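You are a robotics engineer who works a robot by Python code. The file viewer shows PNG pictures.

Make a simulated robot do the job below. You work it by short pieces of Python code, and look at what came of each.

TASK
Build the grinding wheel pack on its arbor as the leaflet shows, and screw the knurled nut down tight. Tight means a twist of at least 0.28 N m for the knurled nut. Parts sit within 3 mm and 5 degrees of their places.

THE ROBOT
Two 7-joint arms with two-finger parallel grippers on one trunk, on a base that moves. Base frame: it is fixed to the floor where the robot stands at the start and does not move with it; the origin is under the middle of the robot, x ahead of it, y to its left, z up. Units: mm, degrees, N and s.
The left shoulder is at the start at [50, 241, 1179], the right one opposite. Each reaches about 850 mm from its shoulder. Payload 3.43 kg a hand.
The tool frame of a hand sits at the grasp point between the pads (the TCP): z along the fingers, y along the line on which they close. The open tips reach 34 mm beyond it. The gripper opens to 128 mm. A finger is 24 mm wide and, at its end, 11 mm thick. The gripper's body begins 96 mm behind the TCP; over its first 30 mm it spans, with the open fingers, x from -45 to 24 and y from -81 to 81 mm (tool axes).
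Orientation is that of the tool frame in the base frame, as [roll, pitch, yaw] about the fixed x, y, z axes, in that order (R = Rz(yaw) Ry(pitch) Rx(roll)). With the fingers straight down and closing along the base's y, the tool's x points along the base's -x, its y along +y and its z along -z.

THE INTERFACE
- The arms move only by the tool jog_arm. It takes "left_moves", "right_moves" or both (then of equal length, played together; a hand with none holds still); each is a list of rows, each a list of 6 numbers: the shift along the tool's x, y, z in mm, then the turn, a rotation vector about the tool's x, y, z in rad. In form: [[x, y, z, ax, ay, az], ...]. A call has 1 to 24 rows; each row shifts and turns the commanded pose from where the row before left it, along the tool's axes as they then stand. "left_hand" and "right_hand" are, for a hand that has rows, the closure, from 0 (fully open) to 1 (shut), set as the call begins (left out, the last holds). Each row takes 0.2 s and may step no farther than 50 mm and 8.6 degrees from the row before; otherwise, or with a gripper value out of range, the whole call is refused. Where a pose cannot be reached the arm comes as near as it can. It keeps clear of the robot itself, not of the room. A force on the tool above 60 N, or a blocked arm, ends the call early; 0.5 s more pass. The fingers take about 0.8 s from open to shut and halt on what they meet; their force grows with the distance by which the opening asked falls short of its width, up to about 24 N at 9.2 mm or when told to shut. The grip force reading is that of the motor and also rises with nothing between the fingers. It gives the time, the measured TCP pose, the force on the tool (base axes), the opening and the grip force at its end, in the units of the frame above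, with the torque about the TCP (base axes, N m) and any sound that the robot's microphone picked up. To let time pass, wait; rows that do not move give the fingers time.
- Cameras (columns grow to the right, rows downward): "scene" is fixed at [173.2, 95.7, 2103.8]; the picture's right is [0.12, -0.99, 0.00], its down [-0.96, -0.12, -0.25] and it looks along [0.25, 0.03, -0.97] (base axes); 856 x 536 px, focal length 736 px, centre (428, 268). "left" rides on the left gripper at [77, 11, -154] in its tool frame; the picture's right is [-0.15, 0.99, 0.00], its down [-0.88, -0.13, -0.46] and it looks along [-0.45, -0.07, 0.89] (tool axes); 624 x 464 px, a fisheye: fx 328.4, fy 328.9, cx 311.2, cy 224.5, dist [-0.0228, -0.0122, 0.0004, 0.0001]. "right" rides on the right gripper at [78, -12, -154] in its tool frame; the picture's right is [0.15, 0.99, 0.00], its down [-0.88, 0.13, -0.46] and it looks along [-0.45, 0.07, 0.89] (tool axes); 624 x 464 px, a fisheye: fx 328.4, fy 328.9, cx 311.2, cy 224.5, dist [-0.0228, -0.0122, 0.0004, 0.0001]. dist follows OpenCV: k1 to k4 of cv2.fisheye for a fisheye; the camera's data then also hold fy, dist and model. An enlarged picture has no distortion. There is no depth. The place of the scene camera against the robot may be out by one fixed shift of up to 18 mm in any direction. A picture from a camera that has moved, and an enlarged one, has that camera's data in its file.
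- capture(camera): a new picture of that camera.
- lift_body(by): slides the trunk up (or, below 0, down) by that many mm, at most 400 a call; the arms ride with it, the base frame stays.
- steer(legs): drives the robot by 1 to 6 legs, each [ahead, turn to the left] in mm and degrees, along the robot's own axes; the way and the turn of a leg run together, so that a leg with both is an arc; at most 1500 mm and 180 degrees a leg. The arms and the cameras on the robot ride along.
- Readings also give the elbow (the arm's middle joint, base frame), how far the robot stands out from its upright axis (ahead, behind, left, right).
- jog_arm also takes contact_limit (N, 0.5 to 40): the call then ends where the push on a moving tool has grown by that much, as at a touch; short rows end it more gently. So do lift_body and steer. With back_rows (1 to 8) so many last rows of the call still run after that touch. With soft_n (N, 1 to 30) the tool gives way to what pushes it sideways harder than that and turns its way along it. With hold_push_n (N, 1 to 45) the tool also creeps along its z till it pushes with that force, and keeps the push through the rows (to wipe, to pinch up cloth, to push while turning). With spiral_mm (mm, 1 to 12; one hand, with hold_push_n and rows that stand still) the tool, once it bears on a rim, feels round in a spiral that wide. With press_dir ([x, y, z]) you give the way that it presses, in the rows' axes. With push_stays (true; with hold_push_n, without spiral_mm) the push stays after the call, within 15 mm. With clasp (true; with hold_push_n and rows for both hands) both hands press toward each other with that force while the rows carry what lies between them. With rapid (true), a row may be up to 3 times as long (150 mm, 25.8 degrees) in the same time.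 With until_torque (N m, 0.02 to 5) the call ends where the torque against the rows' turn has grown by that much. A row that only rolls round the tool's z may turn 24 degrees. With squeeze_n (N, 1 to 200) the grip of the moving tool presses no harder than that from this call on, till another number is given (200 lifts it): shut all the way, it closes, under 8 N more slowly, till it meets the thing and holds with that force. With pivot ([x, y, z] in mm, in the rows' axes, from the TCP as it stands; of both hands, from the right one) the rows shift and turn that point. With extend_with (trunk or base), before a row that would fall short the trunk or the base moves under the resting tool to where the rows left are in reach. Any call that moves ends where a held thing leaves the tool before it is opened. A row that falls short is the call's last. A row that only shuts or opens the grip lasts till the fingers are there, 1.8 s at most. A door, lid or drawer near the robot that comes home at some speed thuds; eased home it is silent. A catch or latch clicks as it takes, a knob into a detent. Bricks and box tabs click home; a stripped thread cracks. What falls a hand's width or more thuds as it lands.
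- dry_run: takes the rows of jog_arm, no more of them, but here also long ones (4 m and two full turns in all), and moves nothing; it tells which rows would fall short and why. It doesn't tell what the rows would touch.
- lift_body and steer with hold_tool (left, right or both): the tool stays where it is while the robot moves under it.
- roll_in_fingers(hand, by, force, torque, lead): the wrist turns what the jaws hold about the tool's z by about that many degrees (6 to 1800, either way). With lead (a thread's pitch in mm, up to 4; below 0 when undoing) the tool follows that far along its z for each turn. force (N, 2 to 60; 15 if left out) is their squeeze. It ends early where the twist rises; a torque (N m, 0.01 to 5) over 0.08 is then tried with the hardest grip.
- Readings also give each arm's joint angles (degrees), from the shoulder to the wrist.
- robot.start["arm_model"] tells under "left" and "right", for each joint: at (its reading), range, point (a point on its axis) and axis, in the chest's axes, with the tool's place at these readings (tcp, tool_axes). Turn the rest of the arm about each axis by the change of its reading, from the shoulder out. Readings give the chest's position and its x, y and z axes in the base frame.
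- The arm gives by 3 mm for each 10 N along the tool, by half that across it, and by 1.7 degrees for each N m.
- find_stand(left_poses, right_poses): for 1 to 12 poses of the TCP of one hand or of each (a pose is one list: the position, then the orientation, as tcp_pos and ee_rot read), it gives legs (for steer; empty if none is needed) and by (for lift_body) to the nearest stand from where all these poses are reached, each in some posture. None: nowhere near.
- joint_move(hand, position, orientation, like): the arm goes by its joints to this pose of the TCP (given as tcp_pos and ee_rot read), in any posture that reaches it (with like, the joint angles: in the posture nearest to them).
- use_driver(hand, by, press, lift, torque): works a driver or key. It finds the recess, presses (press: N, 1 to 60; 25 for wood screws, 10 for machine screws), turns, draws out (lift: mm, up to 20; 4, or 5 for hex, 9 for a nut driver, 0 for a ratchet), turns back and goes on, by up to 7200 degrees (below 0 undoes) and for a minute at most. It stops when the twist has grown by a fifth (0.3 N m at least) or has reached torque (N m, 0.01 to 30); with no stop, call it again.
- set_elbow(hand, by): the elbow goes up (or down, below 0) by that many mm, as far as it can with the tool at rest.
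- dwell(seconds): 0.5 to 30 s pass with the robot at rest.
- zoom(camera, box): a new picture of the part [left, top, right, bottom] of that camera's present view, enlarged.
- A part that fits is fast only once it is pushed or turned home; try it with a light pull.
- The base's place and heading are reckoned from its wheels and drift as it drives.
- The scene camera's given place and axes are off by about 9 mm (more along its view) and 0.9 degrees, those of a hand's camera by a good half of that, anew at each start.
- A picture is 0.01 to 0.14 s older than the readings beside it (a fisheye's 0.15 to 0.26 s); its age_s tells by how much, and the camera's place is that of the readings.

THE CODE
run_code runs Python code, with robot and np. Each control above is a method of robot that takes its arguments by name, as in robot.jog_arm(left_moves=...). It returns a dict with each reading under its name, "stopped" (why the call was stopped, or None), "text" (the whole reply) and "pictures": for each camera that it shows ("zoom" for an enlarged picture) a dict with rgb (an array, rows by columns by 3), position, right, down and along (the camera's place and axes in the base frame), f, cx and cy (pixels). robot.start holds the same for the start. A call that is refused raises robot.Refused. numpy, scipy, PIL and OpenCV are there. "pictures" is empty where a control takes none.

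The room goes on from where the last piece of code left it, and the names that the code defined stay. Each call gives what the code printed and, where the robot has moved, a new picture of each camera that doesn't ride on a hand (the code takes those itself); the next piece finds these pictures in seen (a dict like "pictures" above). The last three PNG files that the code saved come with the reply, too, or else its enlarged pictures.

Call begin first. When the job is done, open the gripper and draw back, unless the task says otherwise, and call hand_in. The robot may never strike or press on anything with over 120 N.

Request:
begin()

```text
The code runs in /workdir/runs/start0.
clock: 0.0
left_tcp_pos: [333.9, 163.2, 1000.9]
left_ee_rot: [-179.9, 0.0, 180.0]
left_ft_force: [0.2, -0.4, -0.2]
left_wrist_torque: [0.02, -0.01, -0.01]
left_grip_width: 128.1
left_finger_force: 0.1
left_joint angles: [82.0, 45.4, -68.8, 128.8, 95.4, -105.5, 83.1]
left_elbow: [281.8, 450.3, 1152.0]
right_tcp_pos: [350.3, -475.8, 1000.8]
right_ee_rot: [179.9, 0.0, -180.0]
right_ft_force: [-0.3, -0.1, 0.0]
right_wrist_torque: [-0.01, 0.0, 0.03]
right_grip_width: 128.0
right_finger_force: 0.1
right_joint angles: [13.5, 99.2, -9.7, 109.4, 99.8, -90.8, 17.6]
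right_elbow: [60.0, -548.4, 1231.9]
trunk travel left (down, up): [-350.0, 51.0]
robot x, y, heading: [3.3, 3.2, -0.0]
stands out: [395.0, 280.0, 516.0, 609.0]
chest position: [-0.1, -0.2, 1178.4]
chest axes: [[1.0, 0.0, 0.0], [0.0, 1.0, 0.0], [0.0, 0.0, 1.0]]
at 0 s; pictures: scene
```

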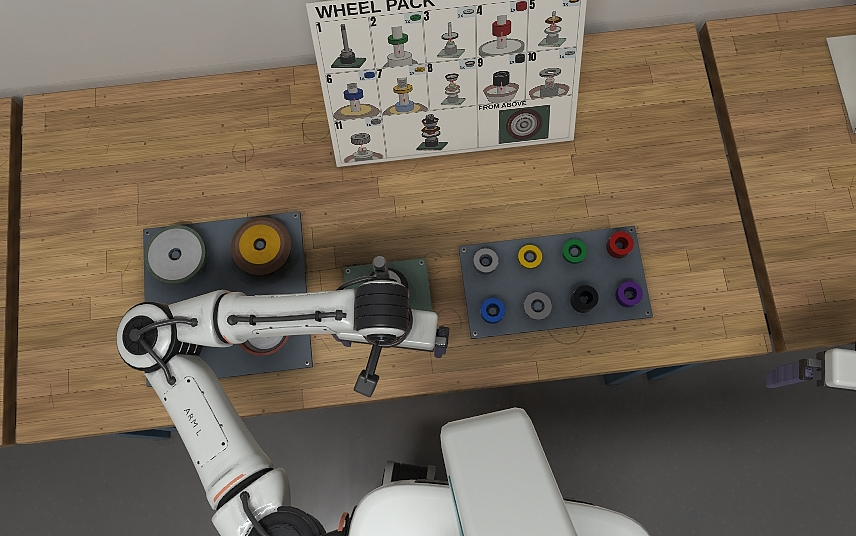

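```python
from PIL import Image
import json
def sv(p,name): Image.fromarray(p['rgb']).save(name)
r=robot.zoom(camera='scene',box=[300,0,590,175]); sv(r['pictures']['zoom'],'a.png')
print(r['text'])
r=robot.capture(camera='left'); sv(r['pictures']['left'],'b.png'); print(r['text'])
r=robot.capture(camera='right'); sv(r['pictures']['right'],'c.png')
print(robot.start.keys()); print(robot.start['arm_model'])
print({k:v for k,v in r['pictures']['right'].items() if k!='rgb'})
```

```text
2.95 times; it has an f, cx and cy of its own
taken
dict_keys(['stopped', 'text', 'clock', 'left_tcp_pos', 'left_ee_rot', 'left_ft_force', 'left_wrist_torque', 'left_grip_width', 'left_finger_force', 'left_joint angles', 'left_elbow', 'right_tcp_pos', 'right_ee_rot', 'right_ft_force', 'right_wrist_torque', 'right_grip_width', 'right_finger_force', 'right_joint angles', 'right_elbow', 'trunk travel left (down, up)', 'robot x, y, heading', 'stands out', 'chest position', 'chest axes', 'pictures', 'arm_model'])
{'left': {'at': [82.0, 45.42, -68.84, 128.77, 95.39, -105.54, 83.07], 'range': [[-66.0, 170.0], [-23.0, 147.0], [-147.0, 147.0], [2.0, 144.0], [-164.0, 164.0], [-115.0, 115.0], [-172.0, 172.0]], 'point': [[50.0, 176.7, 0.0], [50.0, 241.1, 0.0], [114.6, 307.4, -9.1], [279.6, 448.8, -25.0], [310.6, 359.9, 2.5], [334.4, 164.8, 57.1], [334.3, 164.8, 2.1]], 'axis': [[0.0, -1.0, 0.0], [0.1392, 0.0, 0.9903], [-0.6951, -0.7122, 0.0977], [0.1247, -0.2533, -0.9593], [-0.1167, 0.9564, -0.2677], [-0.9927, -0.1209, 0.0007], [0.0007, -0.0002, 1.0]], 'slides': [False, False, False, False, False, False, False], 'tcp': [334.2, 164.9, -178.9], 'tool_axes': [[-1.0, -0.0002, 0.0007], [-0.0002, 1.0, 0.0002], [-0.0007, 0.0002, -1.0]]}, 'right': {'at': [13.52, 99.24, -9.66, 109.35, 99.8, -90.78, 17.56], 'range':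 [[-66.0, 170.0], [-23.0, 147.0], [-147.0, 147.0], [2.0, 144.0], [-164.0, 164.0], [-115.0, 115.0], [-172.0, 172.0]], 'point': [[50.0, -176.8, 0.0], [50.0, -241.2, 0.0], [46.5, -332.9, 14.5], [58.3, -547.7, 49.8], [155.7, -537.5, 54.5], [350.2, -476.0, 57.3], [350.2, -476.0, 2.3]], 'axis': [[0.0, -1.0, 0.0], [-0.9723, 0.0, -0.2337], [-0.0375, -0.987, 0.1562], [-0.0642, 0.1584, 0.9853], [0.9533, 0.3017, 0.0136], [0.3017, -0.9534, 0.0001], [0.0001, -0.0001, -1.0]], 'slides': [False, False, False, False, False, False, False], 'tcp': [350.2, -476.0, -178.7], 'tool_axes': [[-1.0, -0.0001, -0.0001], [-0.0001, 1.0, -0.0001], [0.0001, -0.0001, -1.0]]}}
{'position': array([ 273. , -487.5, 1154.6]), 'right': array([-0.1461,  0.9893, -0.0035]), 'down': array([0.8798, 0.1315, 0.4569]), 'along': array([ 0.4524,  0.0637, -0.8896]), 'f': 328.4, 'cx': 311.2, 'cy': 224.5, 'fy': 328.9, 'dist': array([-0.0228, -0.0122,  0.0004,  0.0001]), 'model': 'fisheye', 'age_s': 0.242}
at 0 s; pictures: a.png, b.png, c.png
```

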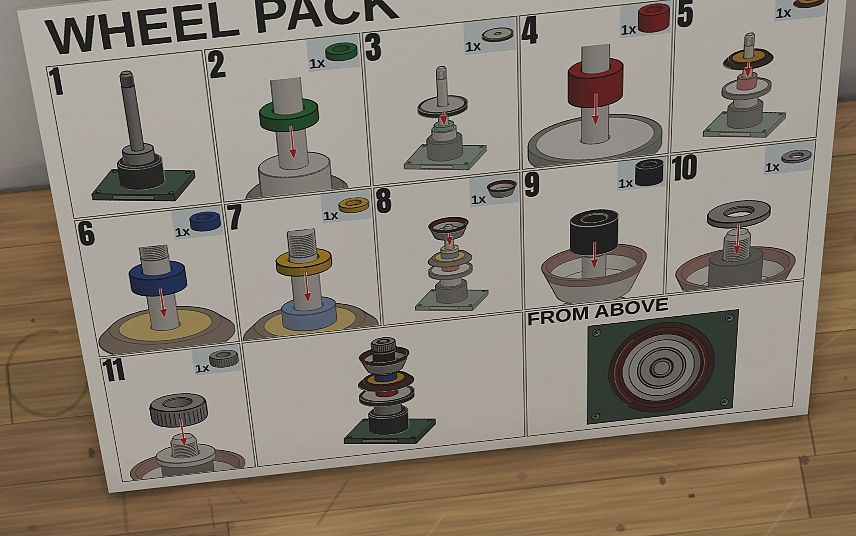

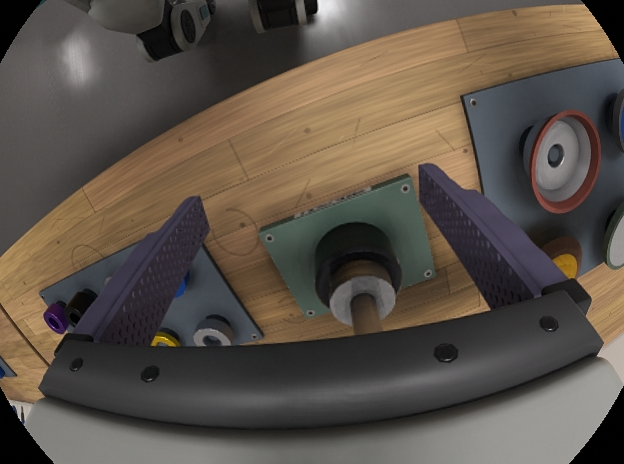

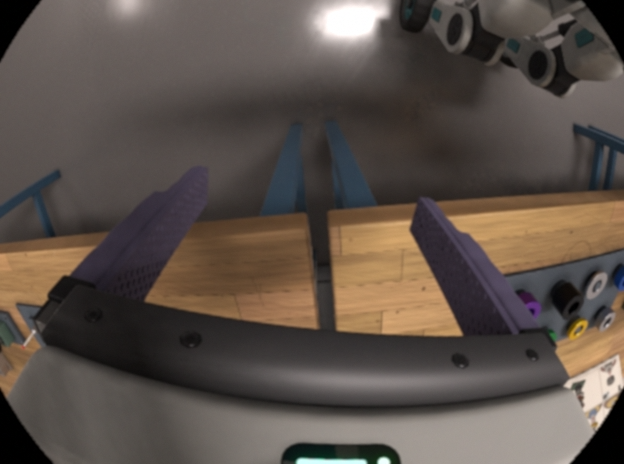

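```python
r=robot.zoom(camera='scene',box=[310,0,460,94]); sv(r['pictures']['zoom'],'a.png')
r=robot.zoom(camera='scene',box=[440,0,590,94]); sv(r['pictures']['zoom'],'b.png')
r=robot.zoom(camera='scene',box=[320,70,470,164]); sv(r['pictures']['zoom'],'c.png')
```

```text
at 0 s; pictures: a.png, b.png, c.png
```

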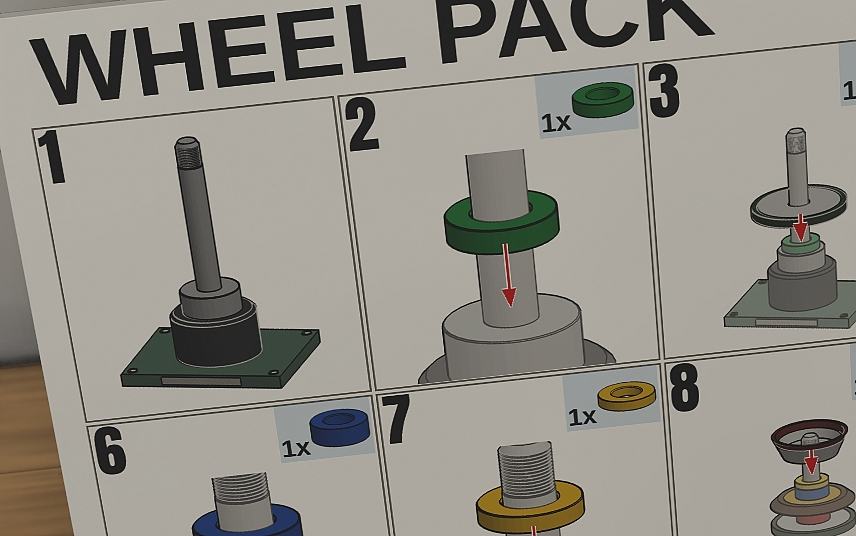

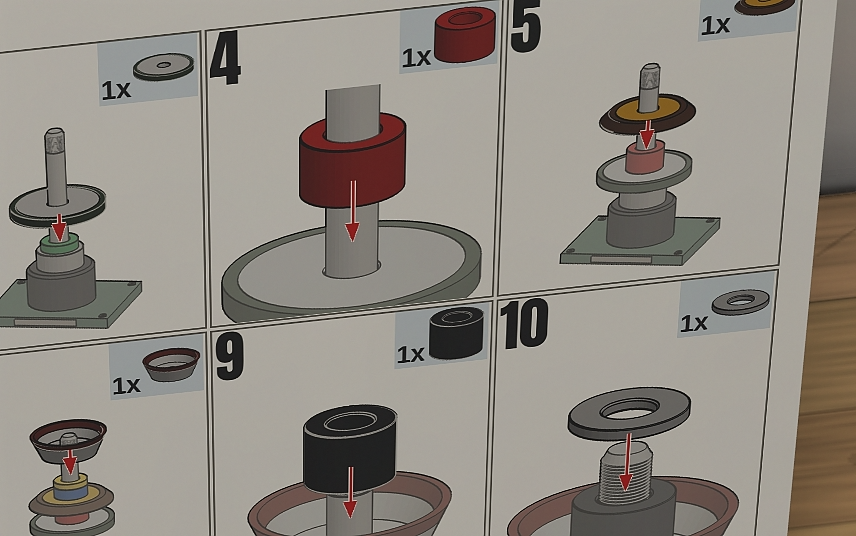

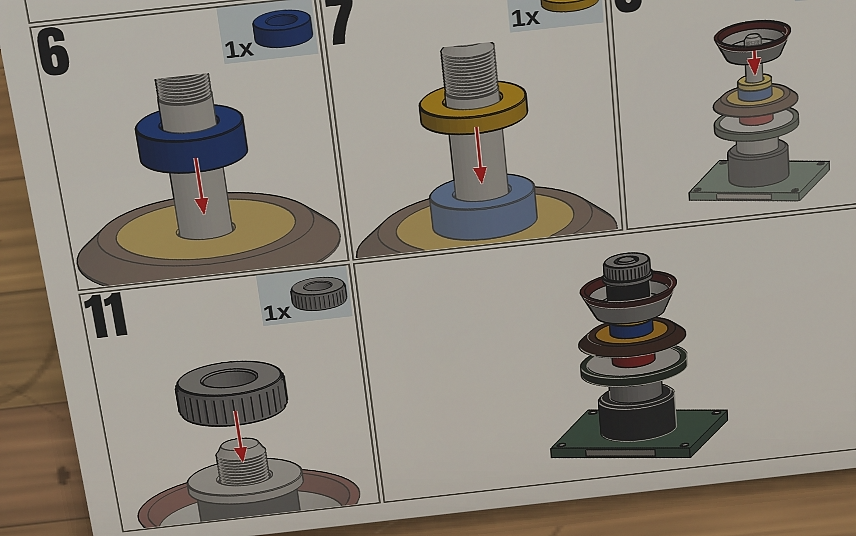

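```python
r=robot.zoom(camera='scene',box=[435,50,585,150]); sv(r['pictures']['zoom'],'a.png')
r=robot.zoom(camera='scene',box=[450,215,660,346]); sv(r['pictures']['zoom'],'b.png')
r=robot.zoom(camera='scene',box=[120,200,440,400]); sv(r['pictures']['zoom'],'c.png')
```

```text
at 0 s; pictures: a.png, b.png, c.png
```

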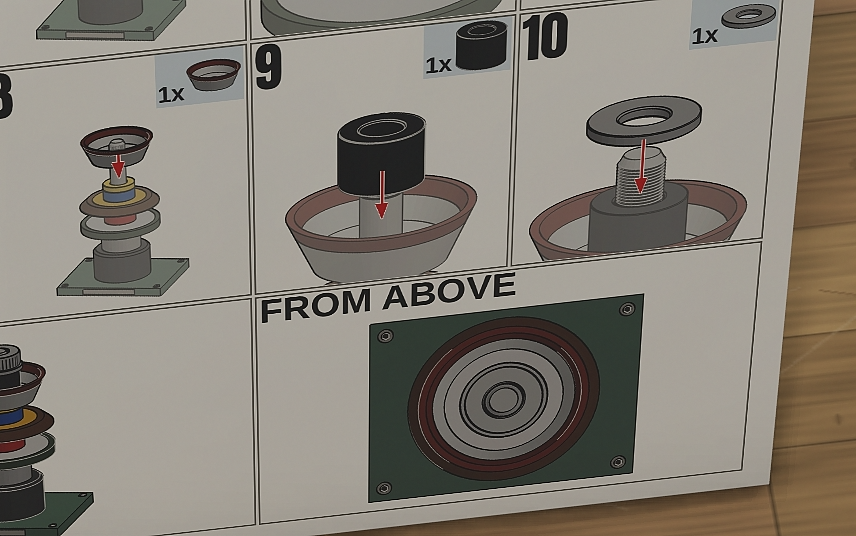

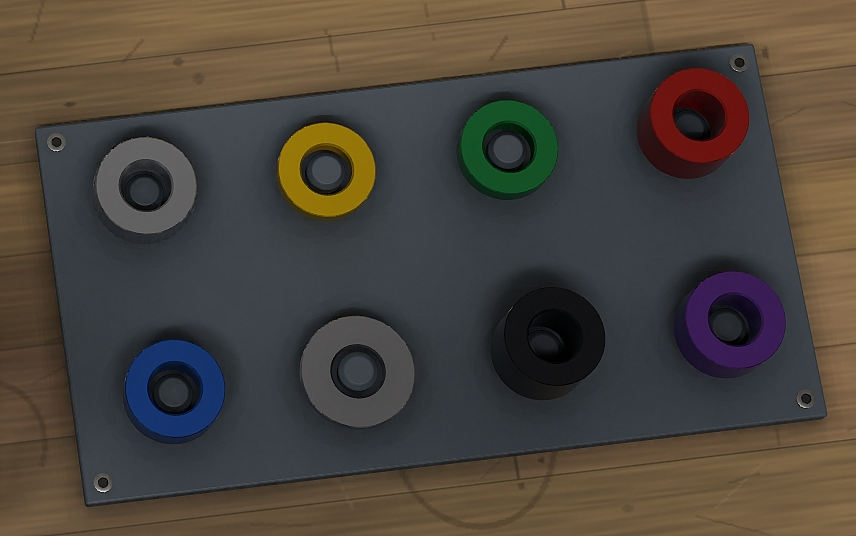

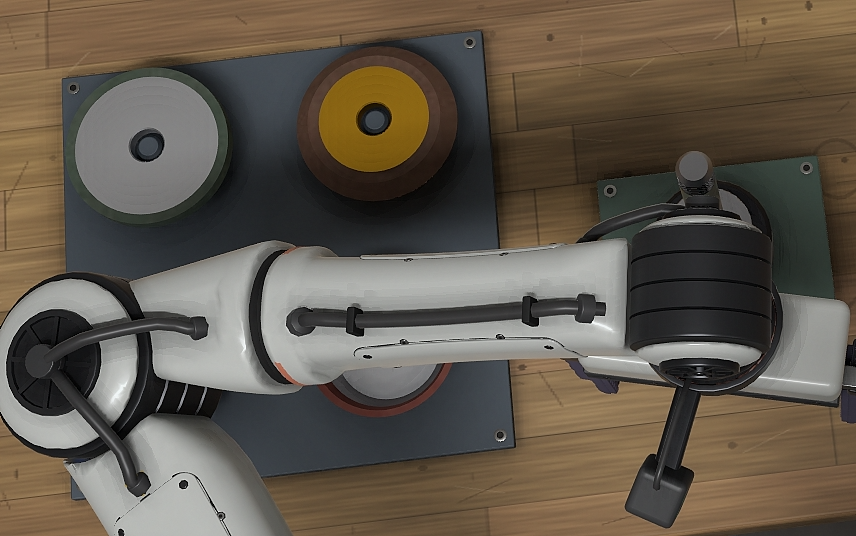

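```python
import cv2, time
from scipy.spatial.transform import Rotation as Rot
np.set_printoptions(precision=2,suppress=True,linewidth=150)
S=dict(robot.start)
def upd(r):
    for k,v in r.items():
        if k not in('pictures',): S[k]=v
    return r
def RM(e): return Rot.from_euler('xyz',e,degrees=True).as_matrix()
def pose(h): return np.array(S[h+'_tcp_pos'],float),RM(S[h+'_ee_rot'])
def Rdown(yaw=0,tilt=0):
    # yaw 0 : start orientation
    return Rot.from_euler('z',yaw,degrees=True).as_matrix()@Rot.from_euler('y',tilt,degrees=True).as_matrix()@np.diag([-1.,1,-1])
CMD={h:pose(h) for h in('left','right')}
def mkrows(p0,R0,p1,R1,step=40,astep=7.5,n=None):
    rv=Rot.from_matrix(R0.T@R1).as_rotvec()
    if n is None: n=int(max(1,np.ceil(np.linalg.norm(p1-p0)/step),np.ceil(np.degrees(np.linalg.norm(rv))/astep)))
    rows=[];R=R0.copy()
    for i in range(n):
        rows.append([float(x) for x in list(R.T@((p1-p0)/n))+list(rv/n)])
        R=R@Rot.from_rotvec(rv/n).as_matrix()
    return rows
def st(h):
    print(h,'t',S['clock'],'p',np.array(S[h+'_tcp_pos']),'rot',np.array(S[h+'_ee_rot']),'F',np.array(S[h+'_ft_force']),'T',np.array(S[h+'_wrist_torque']),'w',S[h+'_grip_width'],'ff',S[h+'_finger_force'],'stop',S.get('stopped'))
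def jog(h,rows,grip=None,**kw):
    a={h+'_moves':rows}
    if grip is not None: a[h+'_hand']=grip
    return upd(robot.jog_arm(**a,**kw))
r=jog('left',[[0,0,-40,0,0,0]]*2)
print(r['text']); print(r.keys())
```

```text
clock: 1.1
left_tcp_pos: [336.1, 165.7, 1080.6]
left_ee_rot: [-179.9, -0.1, 180.0]
left_ft_force: [-0.3, 0.3, 0.2]
left_wrist_torque: [0.02, 0.01, -0.01]
left_grip_width: 128.1
left_finger_force: 0.0
left_joint angles: [104.3, 45.8, -77.3, 123.1, 111.4, -103.2, 81.0]
left_elbow: [272.3, 448.5, 1242.1]
right_tcp_pos: [350.4, -475.7, 1001.0]
right_ee_rot: [179.9, 0.0, -180.0]
right_ft_force: [-1.0, 0.4, 0.9]
right_wrist_torque: [0.01, 0.01, 0.0]
right_grip_width: 128.0
right_finger_force: 0.0
right_joint angles: [13.7, 99.1, -9.8, 109.4, 99.7, -90.8, 17.6]
right_elbow: [55.9, -549.7, 1227.1]
left joints allow a turn about the tool's z of: [250.0, -100.0]
trunk travel left (down, up): [-350.0, 51.0]
robot x, y, heading: [3.3, 3.2, -0.0]
stands out: [395.0, 280.0, 514.0, 609.0]
chest position: [-0.0, -0.2, 1178.9]
chest axes: [[1.0, 0.0, -0.0001], [0.0, 1.0, 0.0], [0.0001, 0.0, 1.0]]
dict_keys(['stopped', 'text', 'clock', 'left_tcp_pos', 'left_ee_rot', 'left_ft_force', 'left_wrist_torque', 'left_grip_width', 'left_finger_force', 'left_joint angles', 'left_elbow', 'right_tcp_pos', 'right_ee_rot', 'right_ft_force', 'right_wrist_torque', 'right_grip_width', 'right_finger_force', 'right_joint angles', 'right_elbow', "left joints allow a turn about the tool's z of", 'trunk travel left (down, up)', 'robot x, y, heading', 'stands out', 'chest position', 'chest axes', 'pictures'])
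at 1 s; pictures: scene
```

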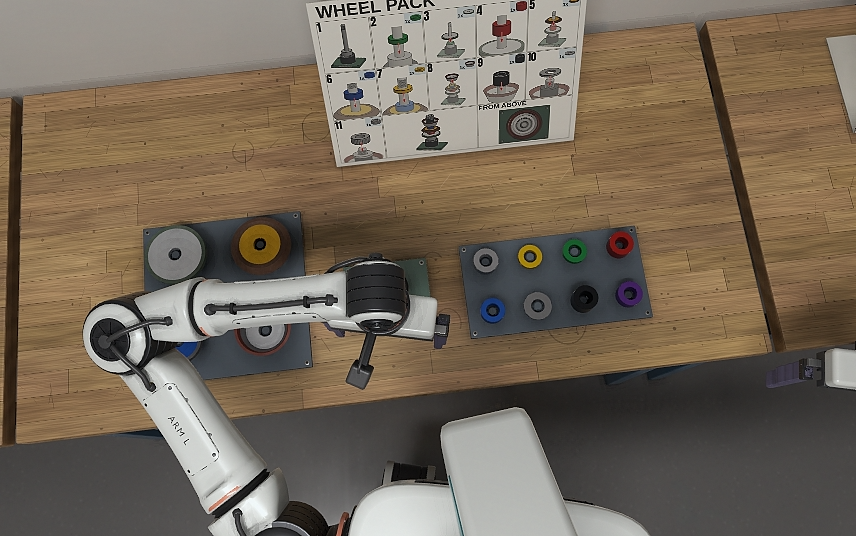

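```python
def goto(h,p=None,R=None,grip=None,step=40,astep=7.5,show=True,**kw):
    p0,R0=pose(h)
    p=p0 if p is None else np.array(p,float); R=R0 if R is None else R
    rows=mkrows(p0,R0,p,R,step,astep)
    for i in range(0,len(rows),24):
        r=jog(h,rows[i:i+24],grip,**kw)
        if r['stopped']: break
    if show: st(h)
    return r
PICS={}
def cap(cam,name=None,save=None):
    p=robot.capture(camera=cam)['pictures'][cam]
    if cam!='scene': p['tcp']=pose(cam)
    if name: PICS[name]=p
    if save: sv(p,save)
    return p
def zm(cam,box,name=None,save=None):
    p=robot.zoom(camera=cam,box=[int(round(b)) for b in box])['pictures']['zoom']
    if cam!='scene': p['tcp']=pose(cam)
    if name: PICS[name]=p
    if save: sv(p,save)
    return p
def ray(p,u,v):
    x=(u-p['cx'])/p['f']; y=(v-p['cy'])/p.get('fy',p['f'])
    if p.get('model')=='fisheye':
        td=np.hypot(x,y); k=p['dist']; t=td
        for _ in range(10):
            t=td/(1+k[0]*t**2+k[1]*t**4+k[2]*t**6+k[3]*t**8)
        s=np.sin(t)/max(td,1e-9); d=np.array([x*s,y*s,np.cos(t)])
    else: d=np.array([x,y,1.])
    d=np.array(p['right'])*d[0]+np.array(p['down'])*d[1]+np.array(p['along'])*d[2]
    return np.array(p['position'],float),d/np.linalg.norm(d)
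def proj(p,X):
    X=np.atleast_2d(X)-np.array(p['position'])
    x,y,z=X@np.array(p['right']),X@np.array(p['down']),X@np.array(p['along'])
    if p.get('model')=='fisheye':
        r=np.hypot(x,y); t=np.arctan2(r,z); k=p['dist']
        td=t*(1+k[0]*t**2+k[1]*t**4+k[2]*t**6+k[3]*t**8); s=td/np.maximum(r,1e-9)
        a,b=x*s,y*s
    else: a,b=x/z,y/z
    return np.stack([p['cx']+p['f']*a,p['cy']+p.get('fy',p['f'])*b],-1)
def onz(p,u,v,z):
    o,d=ray(p,u,v); return o+d*(z-o[2])/d[2]
def tri(rays):
    A=np.zeros((3,3));b=np.zeros(3)
    for o,d in rays:
        M=np.eye(3)-np.outer(d,d);A+=M;b+=M@o
    X=np.linalg.solve(A,b)
    return X,[float(np.linalg.norm((np.eye(3)-np.outer(d,d))@(X-o))) for o,d in rays]
cap('left','L1','a.png')
goto('left',[336,400,1080],Rdown())
cap('left','L2','b.png')
goto('left',[300,640,1080],Rdown())
cap('left','L3','c.png')
```

```text
left t 2.8 p [ 334.8  400.2 1076.4] rot [-179.8   -0.1  180. ] F [ 0.1  0.7 -0.1] T [0.01 0.03 0.02] w 128.1 ff 0.1 stop None
left t 4.8 p [ 297.6  640.8 1084.8] rot [179.6   0.2 179.9] F [ 0.6  0.3 -0.5] T [0.04 0.01 0.01] w 128.1 ff 0.0 stop None
at 5 s; pictures: scene, a.png, b.png, c.png
```

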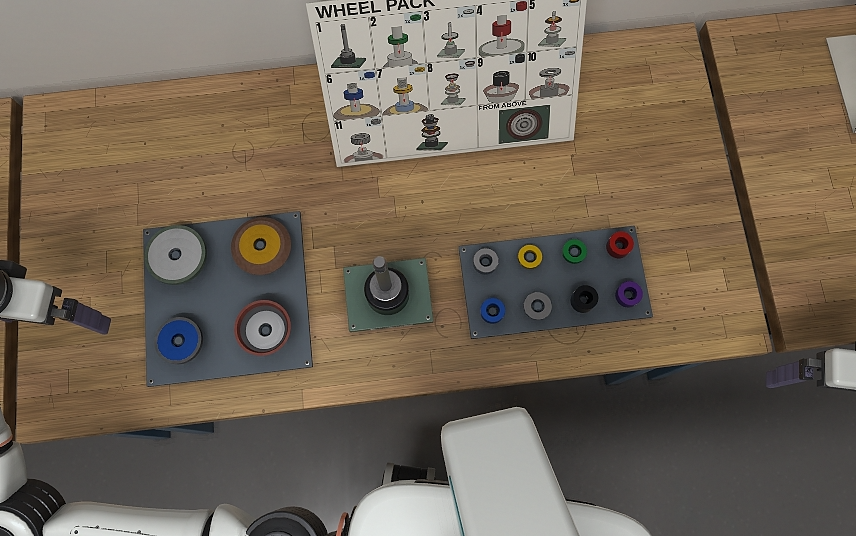

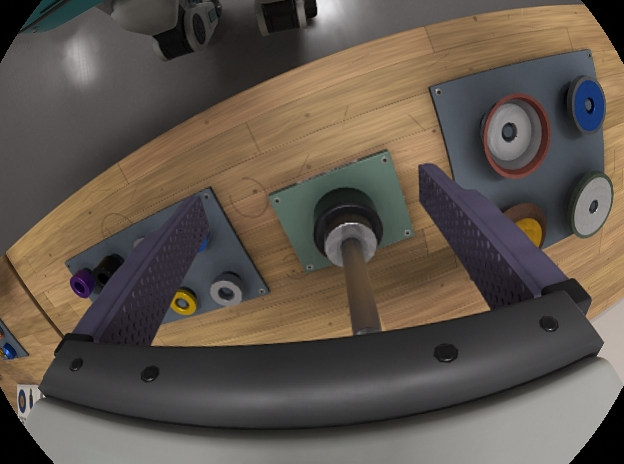

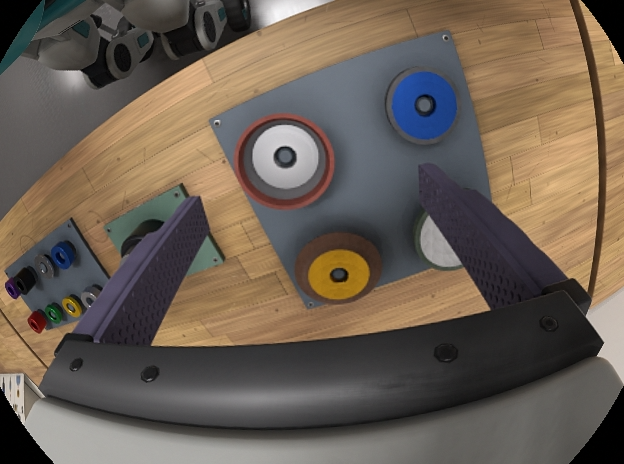

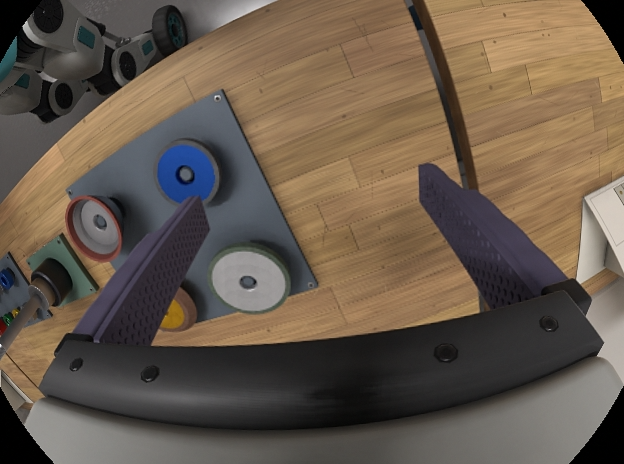

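```python
PICS['S0']=seen['scene']
zm('scene',[130,205,330,395],'Sw','a.png')
zm('scene',[320,240,460,340],'Sa','b.png')
r=upd(robot.dwell(seconds=1)); st('left'); print(r['text'])
r=jog('left',[[0]*6]*2); st('left')
print({k:v for k,v in PICS['S0'].items() if k!='rgb'})
```

```text
left t 5.8 p [ 297.7  640.7 1084.7] rot [179.5   0.2 179.9] F [-0.5 -0.2 -0.5] T [ 0.01 -0.02 -0.01] w 128.1 ff 0.0 stop None
clock: 5.8
left_tcp_pos: [297.7, 640.7, 1084.7]
left_ee_rot: [179.5, 0.2, 179.9]
left_ft_force: [-0.5, -0.2, -0.5]
left_mean force: [0.21, -0.11, 0.08]
left_wrist_torque: [0.01, -0.02, -0.01]
left_grip_width: 128.1
left_finger_force: 0.0
left_joint angles: [90.6, 95.3, -64.9, 81.8, 85.5, -115.0, -14.7]
left_elbow: [38.8, 550.3, 1192.9]
right_tcp_pos: [350.3, -475.8, 1000.8]
right_ee_rot: [179.9, 0.0, -180.0]
right_ft_force: [-0.6, 0.6, 0.7]
right_mean force: [-0.01, -0.19, 0.0]
right_wrist_torque: [0.01, -0.03, 0.01]
right_grip_width: 128.0
right_finger_force: 0.0
right_joint angles: [14.2, 98.8, -11.2, 109.6, 99.1, -90.2, 17.6]
right_elbow: [59.2, -548.1, 1232.6]
trunk travel left (down, up): [-356.0, 45.0]
robot x, y, heading: [3.3, 3.2, -0.0]
stands out: [395.0, 280.0, 721.0, 609.0]
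chest position: [-0.5, 0.2, 1184.7]
chest axes: [[1.0, 0.0, 0.0], [0.0, 1.0, 0.0], [0.0, 0.0, 1.0]]
left t 6.3 p [ 297.7  640.7 1084.7] rot [179.5   0.2 179.9] F [ 0.4 -0.9  1. ] T [ 0.01 -0.01  0.  ] w 128.1 ff 0.0 stop None
{'position': array([ 173.2,   95.7, 2103.8]), 'right': array([ 0.12, -0.99,  0.  ]), 'down': array([-0.96, -0.12, -0.25]), 'along': array([ 0.25,  0.03, -0.97]), 'f': 736.3, 'cx': 428.0, 'cy': 268.0, 'age_s': 0.029}
at 6 s; pictures: scene, a.png, b.png
```

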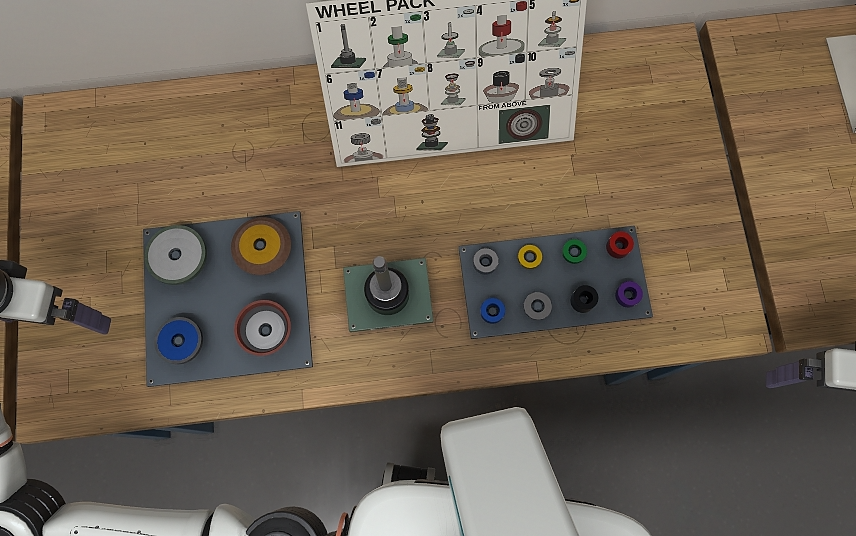

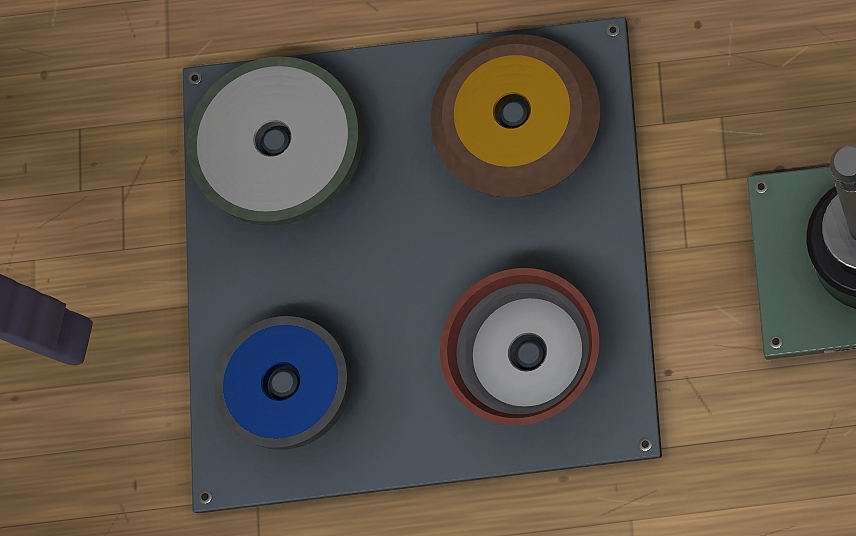

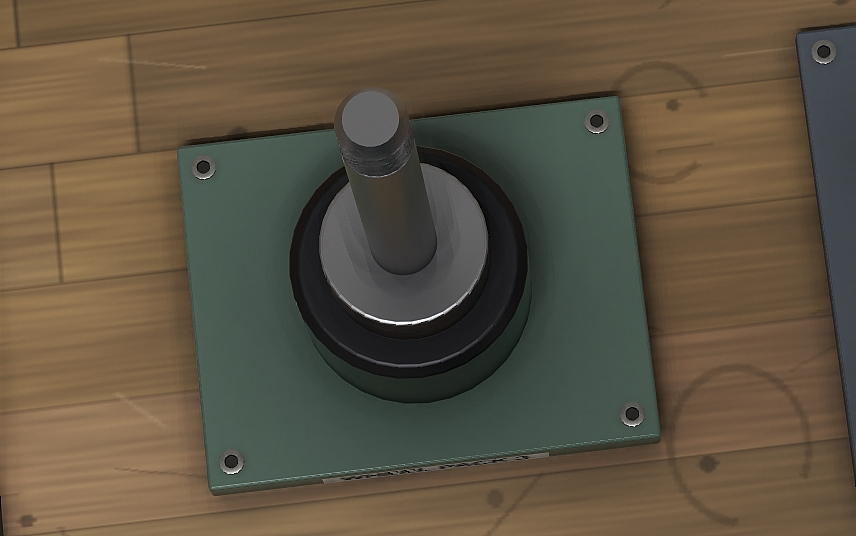

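```python
P=PICS
def T(*obs):
    X,e=tri([ray(P[n],u,v) for n,u,v in obs]); return X,np.array(e)
print('wtray near right',T(('Sw',645,444),('L1',438,91),('L2',217,123)))
print('wtray near left',T(('Sw',205,497),('L2',446,37),('L3',217,98)))
print('cup peg',T(('Sw',527,352),('L1',509,131),('L2',285,157),('L3',100,222)))
print('blue peg',T(('Sw',283,383),('L1',589,105),('L2',425,104),('L3',185,175)))
print('brown peg',T(('Sw',512,111),('L2',339,274)))
print('flat peg',T(('Sw',273,139),('L1',593,206),('L3',248,282)))
print('arbor screw',T(('Sa',231,461),('L1',384,158)),T(('Sa',632,414),('L1',279,201)))
print('arbor flange',T(('Sa',403,243),('L1',351,243)))
for z in (940,960,980): print(onz(P['Sa'],371,118,z))
```

```text
wtray near right (array([296.17, 307.88, 902.63]), array([8.9 , 6.11, 2.84]))
wtray near left (array([235.33, 553.59, 907.18]), array([8.27, 3.9 , 4.86]))
cup peg (array([334.99, 376.5 , 935.78]), array([10.  ,  4.55,  2.2 ,  3.75]))
blue peg (array([301.04, 511.77, 935.87]), array([9.28, 3.7 , 2.53, 3.1 ]))
brown peg (array([485.2 , 413.71, 922.7 ]), array([4.64, 4.64]))
flat peg (array([442.81, 547.42, 934.23]), array([8.21, 4.36, 4.83]))
arbor screw (array([390.29, 258.71, 798.33]), array([1.12, 1.12])) (array([404.1 , 120.78, 879.58]), array([4.88, 4.88]))
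arbor flange (array([442.55, 196.46, 926.13]), array([3.02, 3.02]))
[477.42 213.31 940.  ]
[472.19 211.29 960.  ]
[466.96 209.27 980.  ]
at 6 s; pictures: none, as the robot has not moved
```

```python
def Rd(yaw=0,tilt=0):
    return Rot.from_euler('z',yaw,degrees=True).as_matrix()@Rot.from_euler('y',-tilt,degrees=True).as_matrix()@np.diag([-1.,1,-1])
def dry(h,p,R):
    p0,R0=pose(h); rows=mkrows(p0,R0,np.array(p,float),R,n=8)
    r=robot.dry_run(**{h+'_moves':rows}); print(r['text'])
dry('left',[300,480,1060],Rd(0,35))
o,d=ray(P['Sa'],403,243); X=o+d*(926-o[2])/d[2]; print(X)
o,d=ray(P['Sa'],371,118); t=(X[0]-o[0])/d[0]; print(o+d*t)
```

```text
every row is in reach
[442.93 199.48 926.  ]
[ 442.93  199.98 1071.95]
at 6 s; pictures: scene
```

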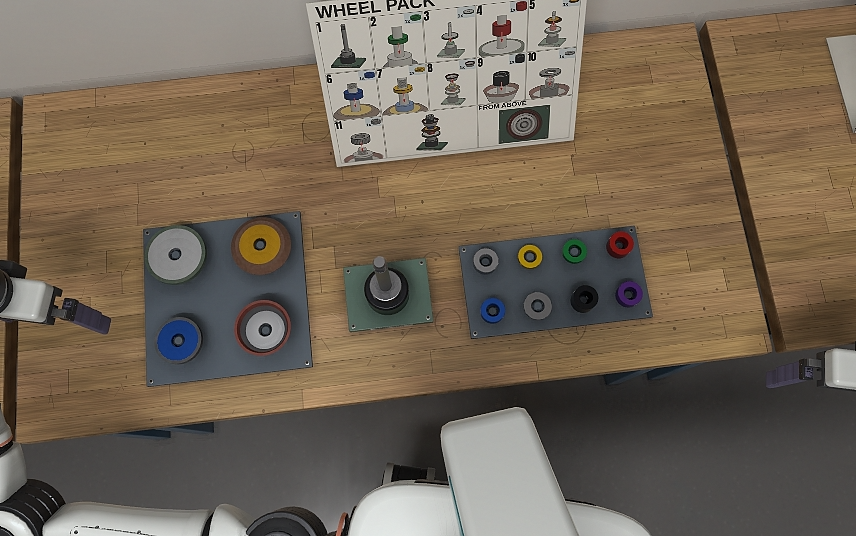

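```python
goto('left',[300,480,1060],Rd(0,35)); print(S['left_joint angles'],S['left_elbow'])
cap('left','L4','a.png')
```

```text
left t 8.1 p [ 302.8  479.2 1061.2] rot [-179.9   34.9 -179.9] F [ 0.7  0.1 -0.3] T [0.   0.05 0.01] w 128.1 ff 0.1 stop None
[99.4, 126.4, -78.6, 134.1, 94.4, -73.0, 8.6] [-117.8, 501.9, 1161.2]
at 8 s; pictures: scene, a.png
```

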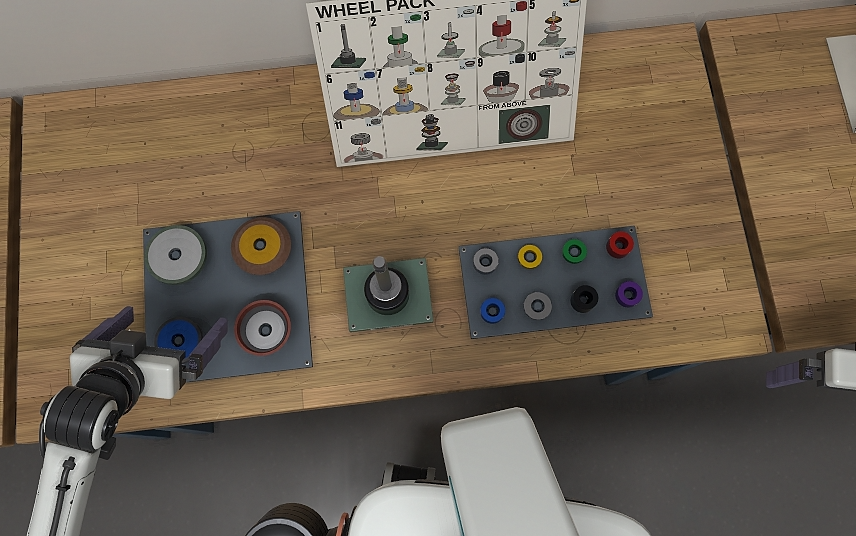

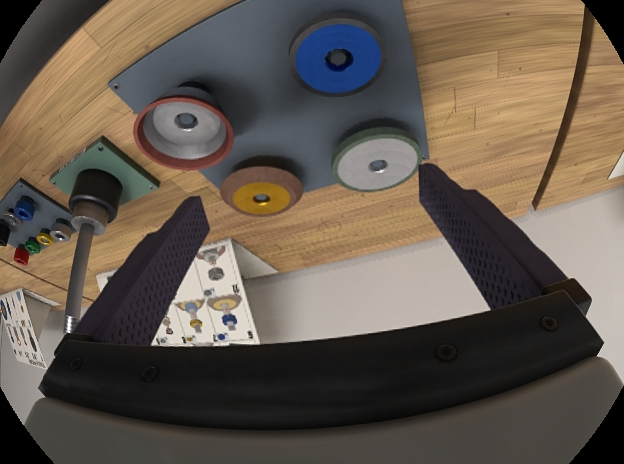

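```python
def flip(p):
    q=dict(p); H,W=p['rgb'].shape[:2]
    q['rgb']=np.ascontiguousarray(p['rgb'][::-1,::-1]); q['right']=-np.array(p['right']); q['down']=-np.array(p['down'])
    q['cx']=W-1-p['cx']; q['cy']=H-1-p['cy']; return q
def svf(p,name): Image.fromarray(np.ascontiguousarray(p['rgb'][::-1,::-1])).save(name)
p=zm('left',[120,60,320,230],'L4a'); svf(p,'a.png'); print({k:v for k,v in p.items() if k!='rgb'},p['rgb'].shape)
p=zm('left',[280,10,440,200],'L4b'); svf(p,'b.png')
p=zm('left',[0,130,170,345],'L4c'); svf(p,'c.png')
```

```text
{'position': array([ 150.6,  489.8, 1143.3]), 'right': array([0.12, 0.99, 0.08]), 'down': array([ 0.46, -0.13,  0.88]), 'along': array([ 0.88, -0.07, -0.47]), 'f': 797.2, 'cx': 600.3, 'cy': 562.0, 'age_s': 0.202, 'tcp': (array([ 302.8,  479.2, 1061.2]), array([[-0.82, -0.  ,  0.57],
       [-0.  ,  1.  , -0.  ],
       [-0.57, -0.  , -0.82]]))} (624, 624, 3)
at 8 s; pictures: a.png, b.png, c.png
```

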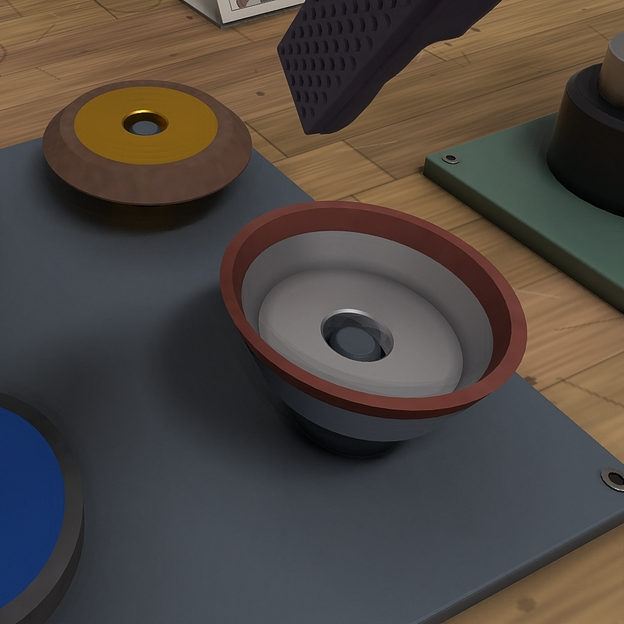

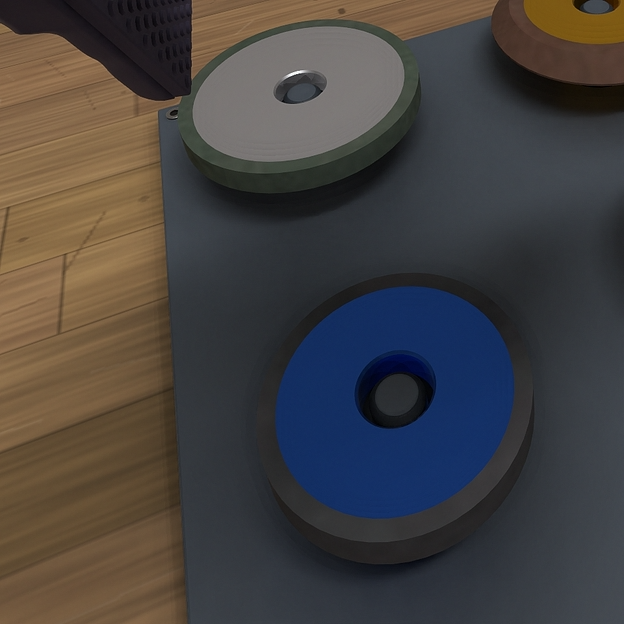

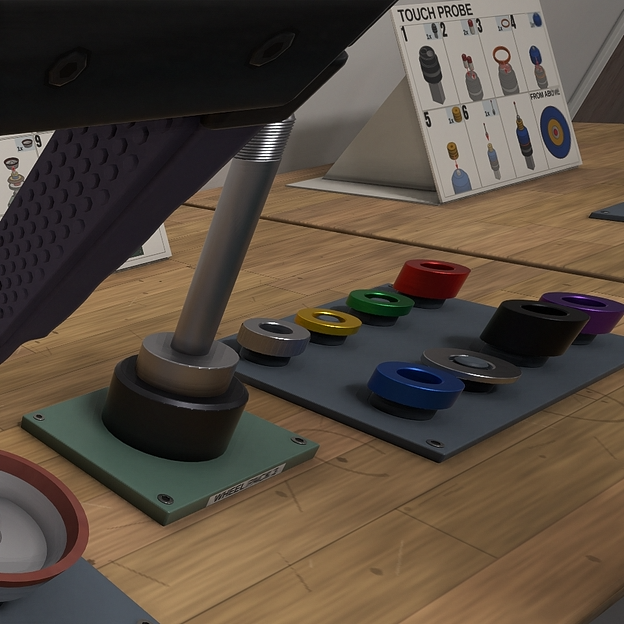

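```python
goto('left',[340,460,1080],Rd(0,0)); print(S['left_joint angles'],S['left_elbow'],S['trunk travel left (down, up)'])
for p in ([440,400,1130],[440,196,1130],[440,196,970],[500,-130,1130],[500,-130,930],[400,0,930],[445,547,950],[335,376,970]):
    print(p,end=' '); dry('left',p,Rd(0,0))
```

```text
left t 9.8 p [ 340.4  460.5 1078. ] rot [-179.7   -0.1  179.9] F [-0.9 -0.4 -0.8] T [-0.03  0.02  0.  ] w 128.1 ff 0.0 stop None
[88.7, 88.1, -64.1, 109.3, 98.7, -113.1, 23.0] [77.2, 549.9, 1195.4] [-356.0, 45.0]
[440, 400, 1130] every row is in reach
[440, 196, 1130] every row is in reach
[440, 196, 970] every row is in reach
[500, -130, 1130] left hand would fall short: row 8 (row 8: the arm would meet the robot's body; short by 30.0 mm and 0.0 degrees; no clear posture reaches the last pose from here; it does with the base 100.0 mm ahead and 0.0 to the left; it does with the tool turned by [0.0, -15.0, 0.0] degrees about the base axes; with extend_with the robot looks for a place from which the rows are in reach)
[500, -130, 930] every row is in reach
[400, 0, 930] every row is in reach
[445, 547, 950] every row is in reach
[335, 376, 970] every row is in reach
at 10 s; pictures: scene
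```

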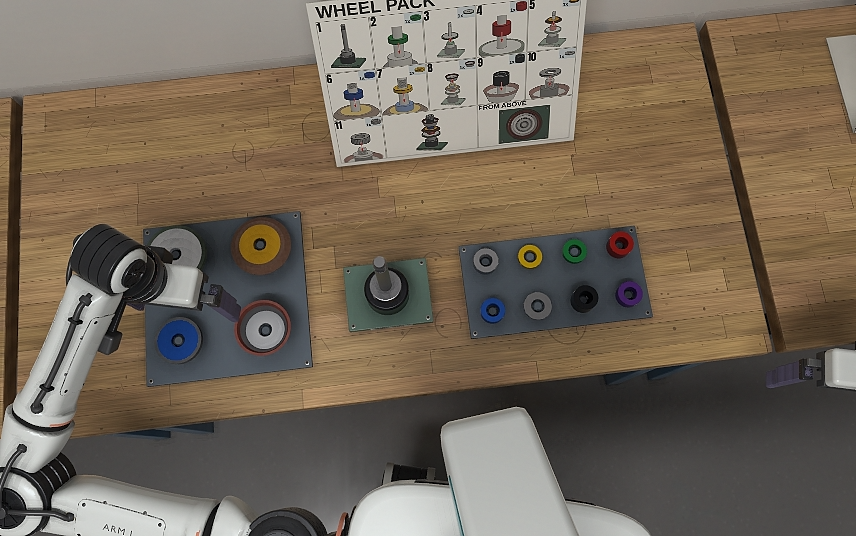

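```python
r=upd(robot.lift_body(by=35)); st('left'); print(S['trunk travel left (down, up)'])
cap('left','L5','a.png')
print('w near right',T(('L1',438,91),('L2',217,123),('L4',115,86)))
print('w near left',T(('L2',446,37),('L3',217,98)))
print('w far left',T(('L3',311,284),('L4',424,159)))
print('a near left',T(('L1',384,158),('L4',101,143)))
print('a far left',T(('L1',408,233),('L4',153,184)))
```

```text
left t 10.8 p [ 340.4  461.3 1112.6] rot [-179.7    0.   179.9] F [ 0.3 -0.2 -0.2] T [ 0.   -0.01  0.02] w 128.1 ff 0.2 stop None
[-391.0, 10.0]
w near right (array([290.52, 305.81, 895.95]), array([2.01, 3.66, 4.46]))
w near left (array([231.19, 553.21, 902.76]), array([0.52, 0.52]))
w far left (array([478.27, 615.19, 895.95]), array([2.38, 2.38]))
a near left (array([357.28, 239.94, 893.23]), array([3.99, 3.99]))
a far left (array([452.98, 263.78, 894.28]), array([4.75, 4.75]))
at 11 s; pictures: scene, a.png
```

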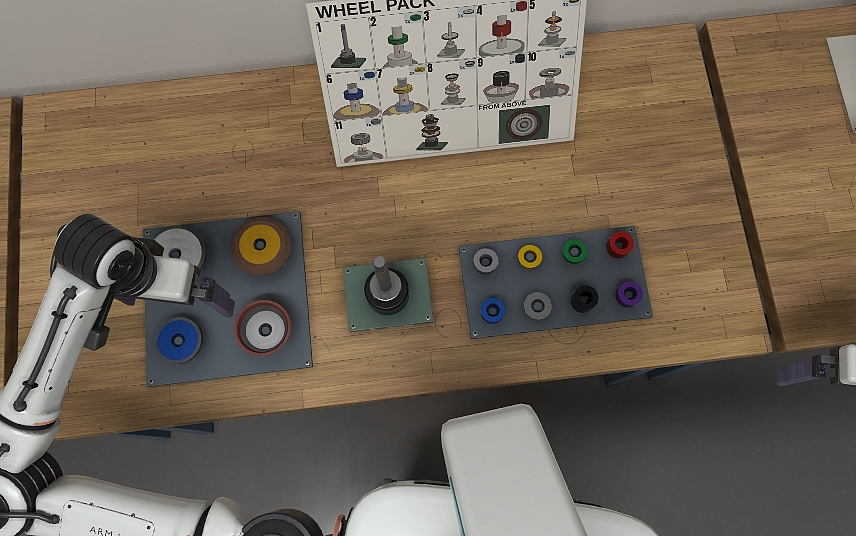

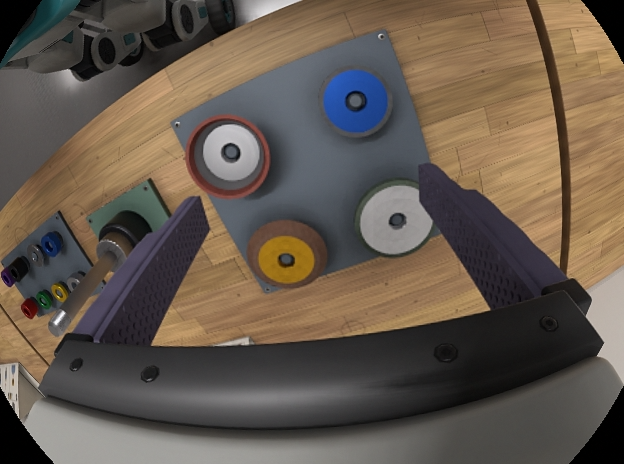

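```python
scr_px={'w0':(308,362),'w1':(151,381),'w2':(147,232),'w3':(297,215),'a0':(353.5,326),'a1':(348,271),'a2':(421.5,262.5),'a3':(428,317),'s0':(475,333),'s1':(464,250),'s2':(631,230),'s3':(648,313)}
SCR={k:onz(P['S0'],*v,896) for k,v in scr_px.items()}
for k in SCR: print(k,SCR[k])
def ortho(p,c,half=15,res=0.1):
    g=np.arange(-half,half+1e-6,res); 
    # image up = +x, image left = +y
    YY,XX=np.meshgrid(-g,-g)
    X=np.stack([c[0]+XX,c[1]+YY,np.full_like(XX,c[2])],-1).reshape(-1,3)
    uv=proj(p,X).reshape(len(g),len(g),2).astype(np.float32)
    return cv2.remap(p['rgb'],uv[...,0],uv[...,1],cv2.INTER_LINEAR),X.reshape(len(g),len(g),3)
def montage(ims,cols=6,size=200,labels=None):
    rows=(len(ims)+cols-1)//cols; M=np.zeros((rows*size,cols*size,3),np.uint8)
    for i,im in enumerate(ims):
        t=cv2.resize(im,(size,size),interpolation=cv2.INTER_AREA)
        if labels: cv2.putText(t,labels[i],(2,14),0,0.45,(255,255,0),1)
        M[i//cols*size:(i//cols+1)*size,i%cols*size:(i%cols+1)*size]=t
    return M
ims=[]
for k,c in SCR.items():
    u,v=proj(P['S0'],c)[0]
    p=zm('scene',[u-40,v-25,u+40,v+25],'S_'+k)
    ims.append(ortho(p,c)[0])
Image.fromarray(montage(ims,labels=list(SCR))).save('a.png')
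```

```text
w0 [306.24 310.46 896.  ]
w1 [244.46 559.48 896.  ]
w2 [493.22 621.47 896.  ]
w3 [555.   370.77 896.  ]
a0 [374.55 245.16 896.  ]
a1 [466.82 268.32 896.  ]
a2 [496.79 146.56 896.  ]
a3 [404.71 124.13 896.  ]
s0 [387.45  43.51 896.  ]
s1 [527.57  77.28 896.  ]
s2 [ 598.12 -203.83  896.  ]
s3 [ 456.18 -239.58  896.  ]
at 11 s; pictures: a.png
```

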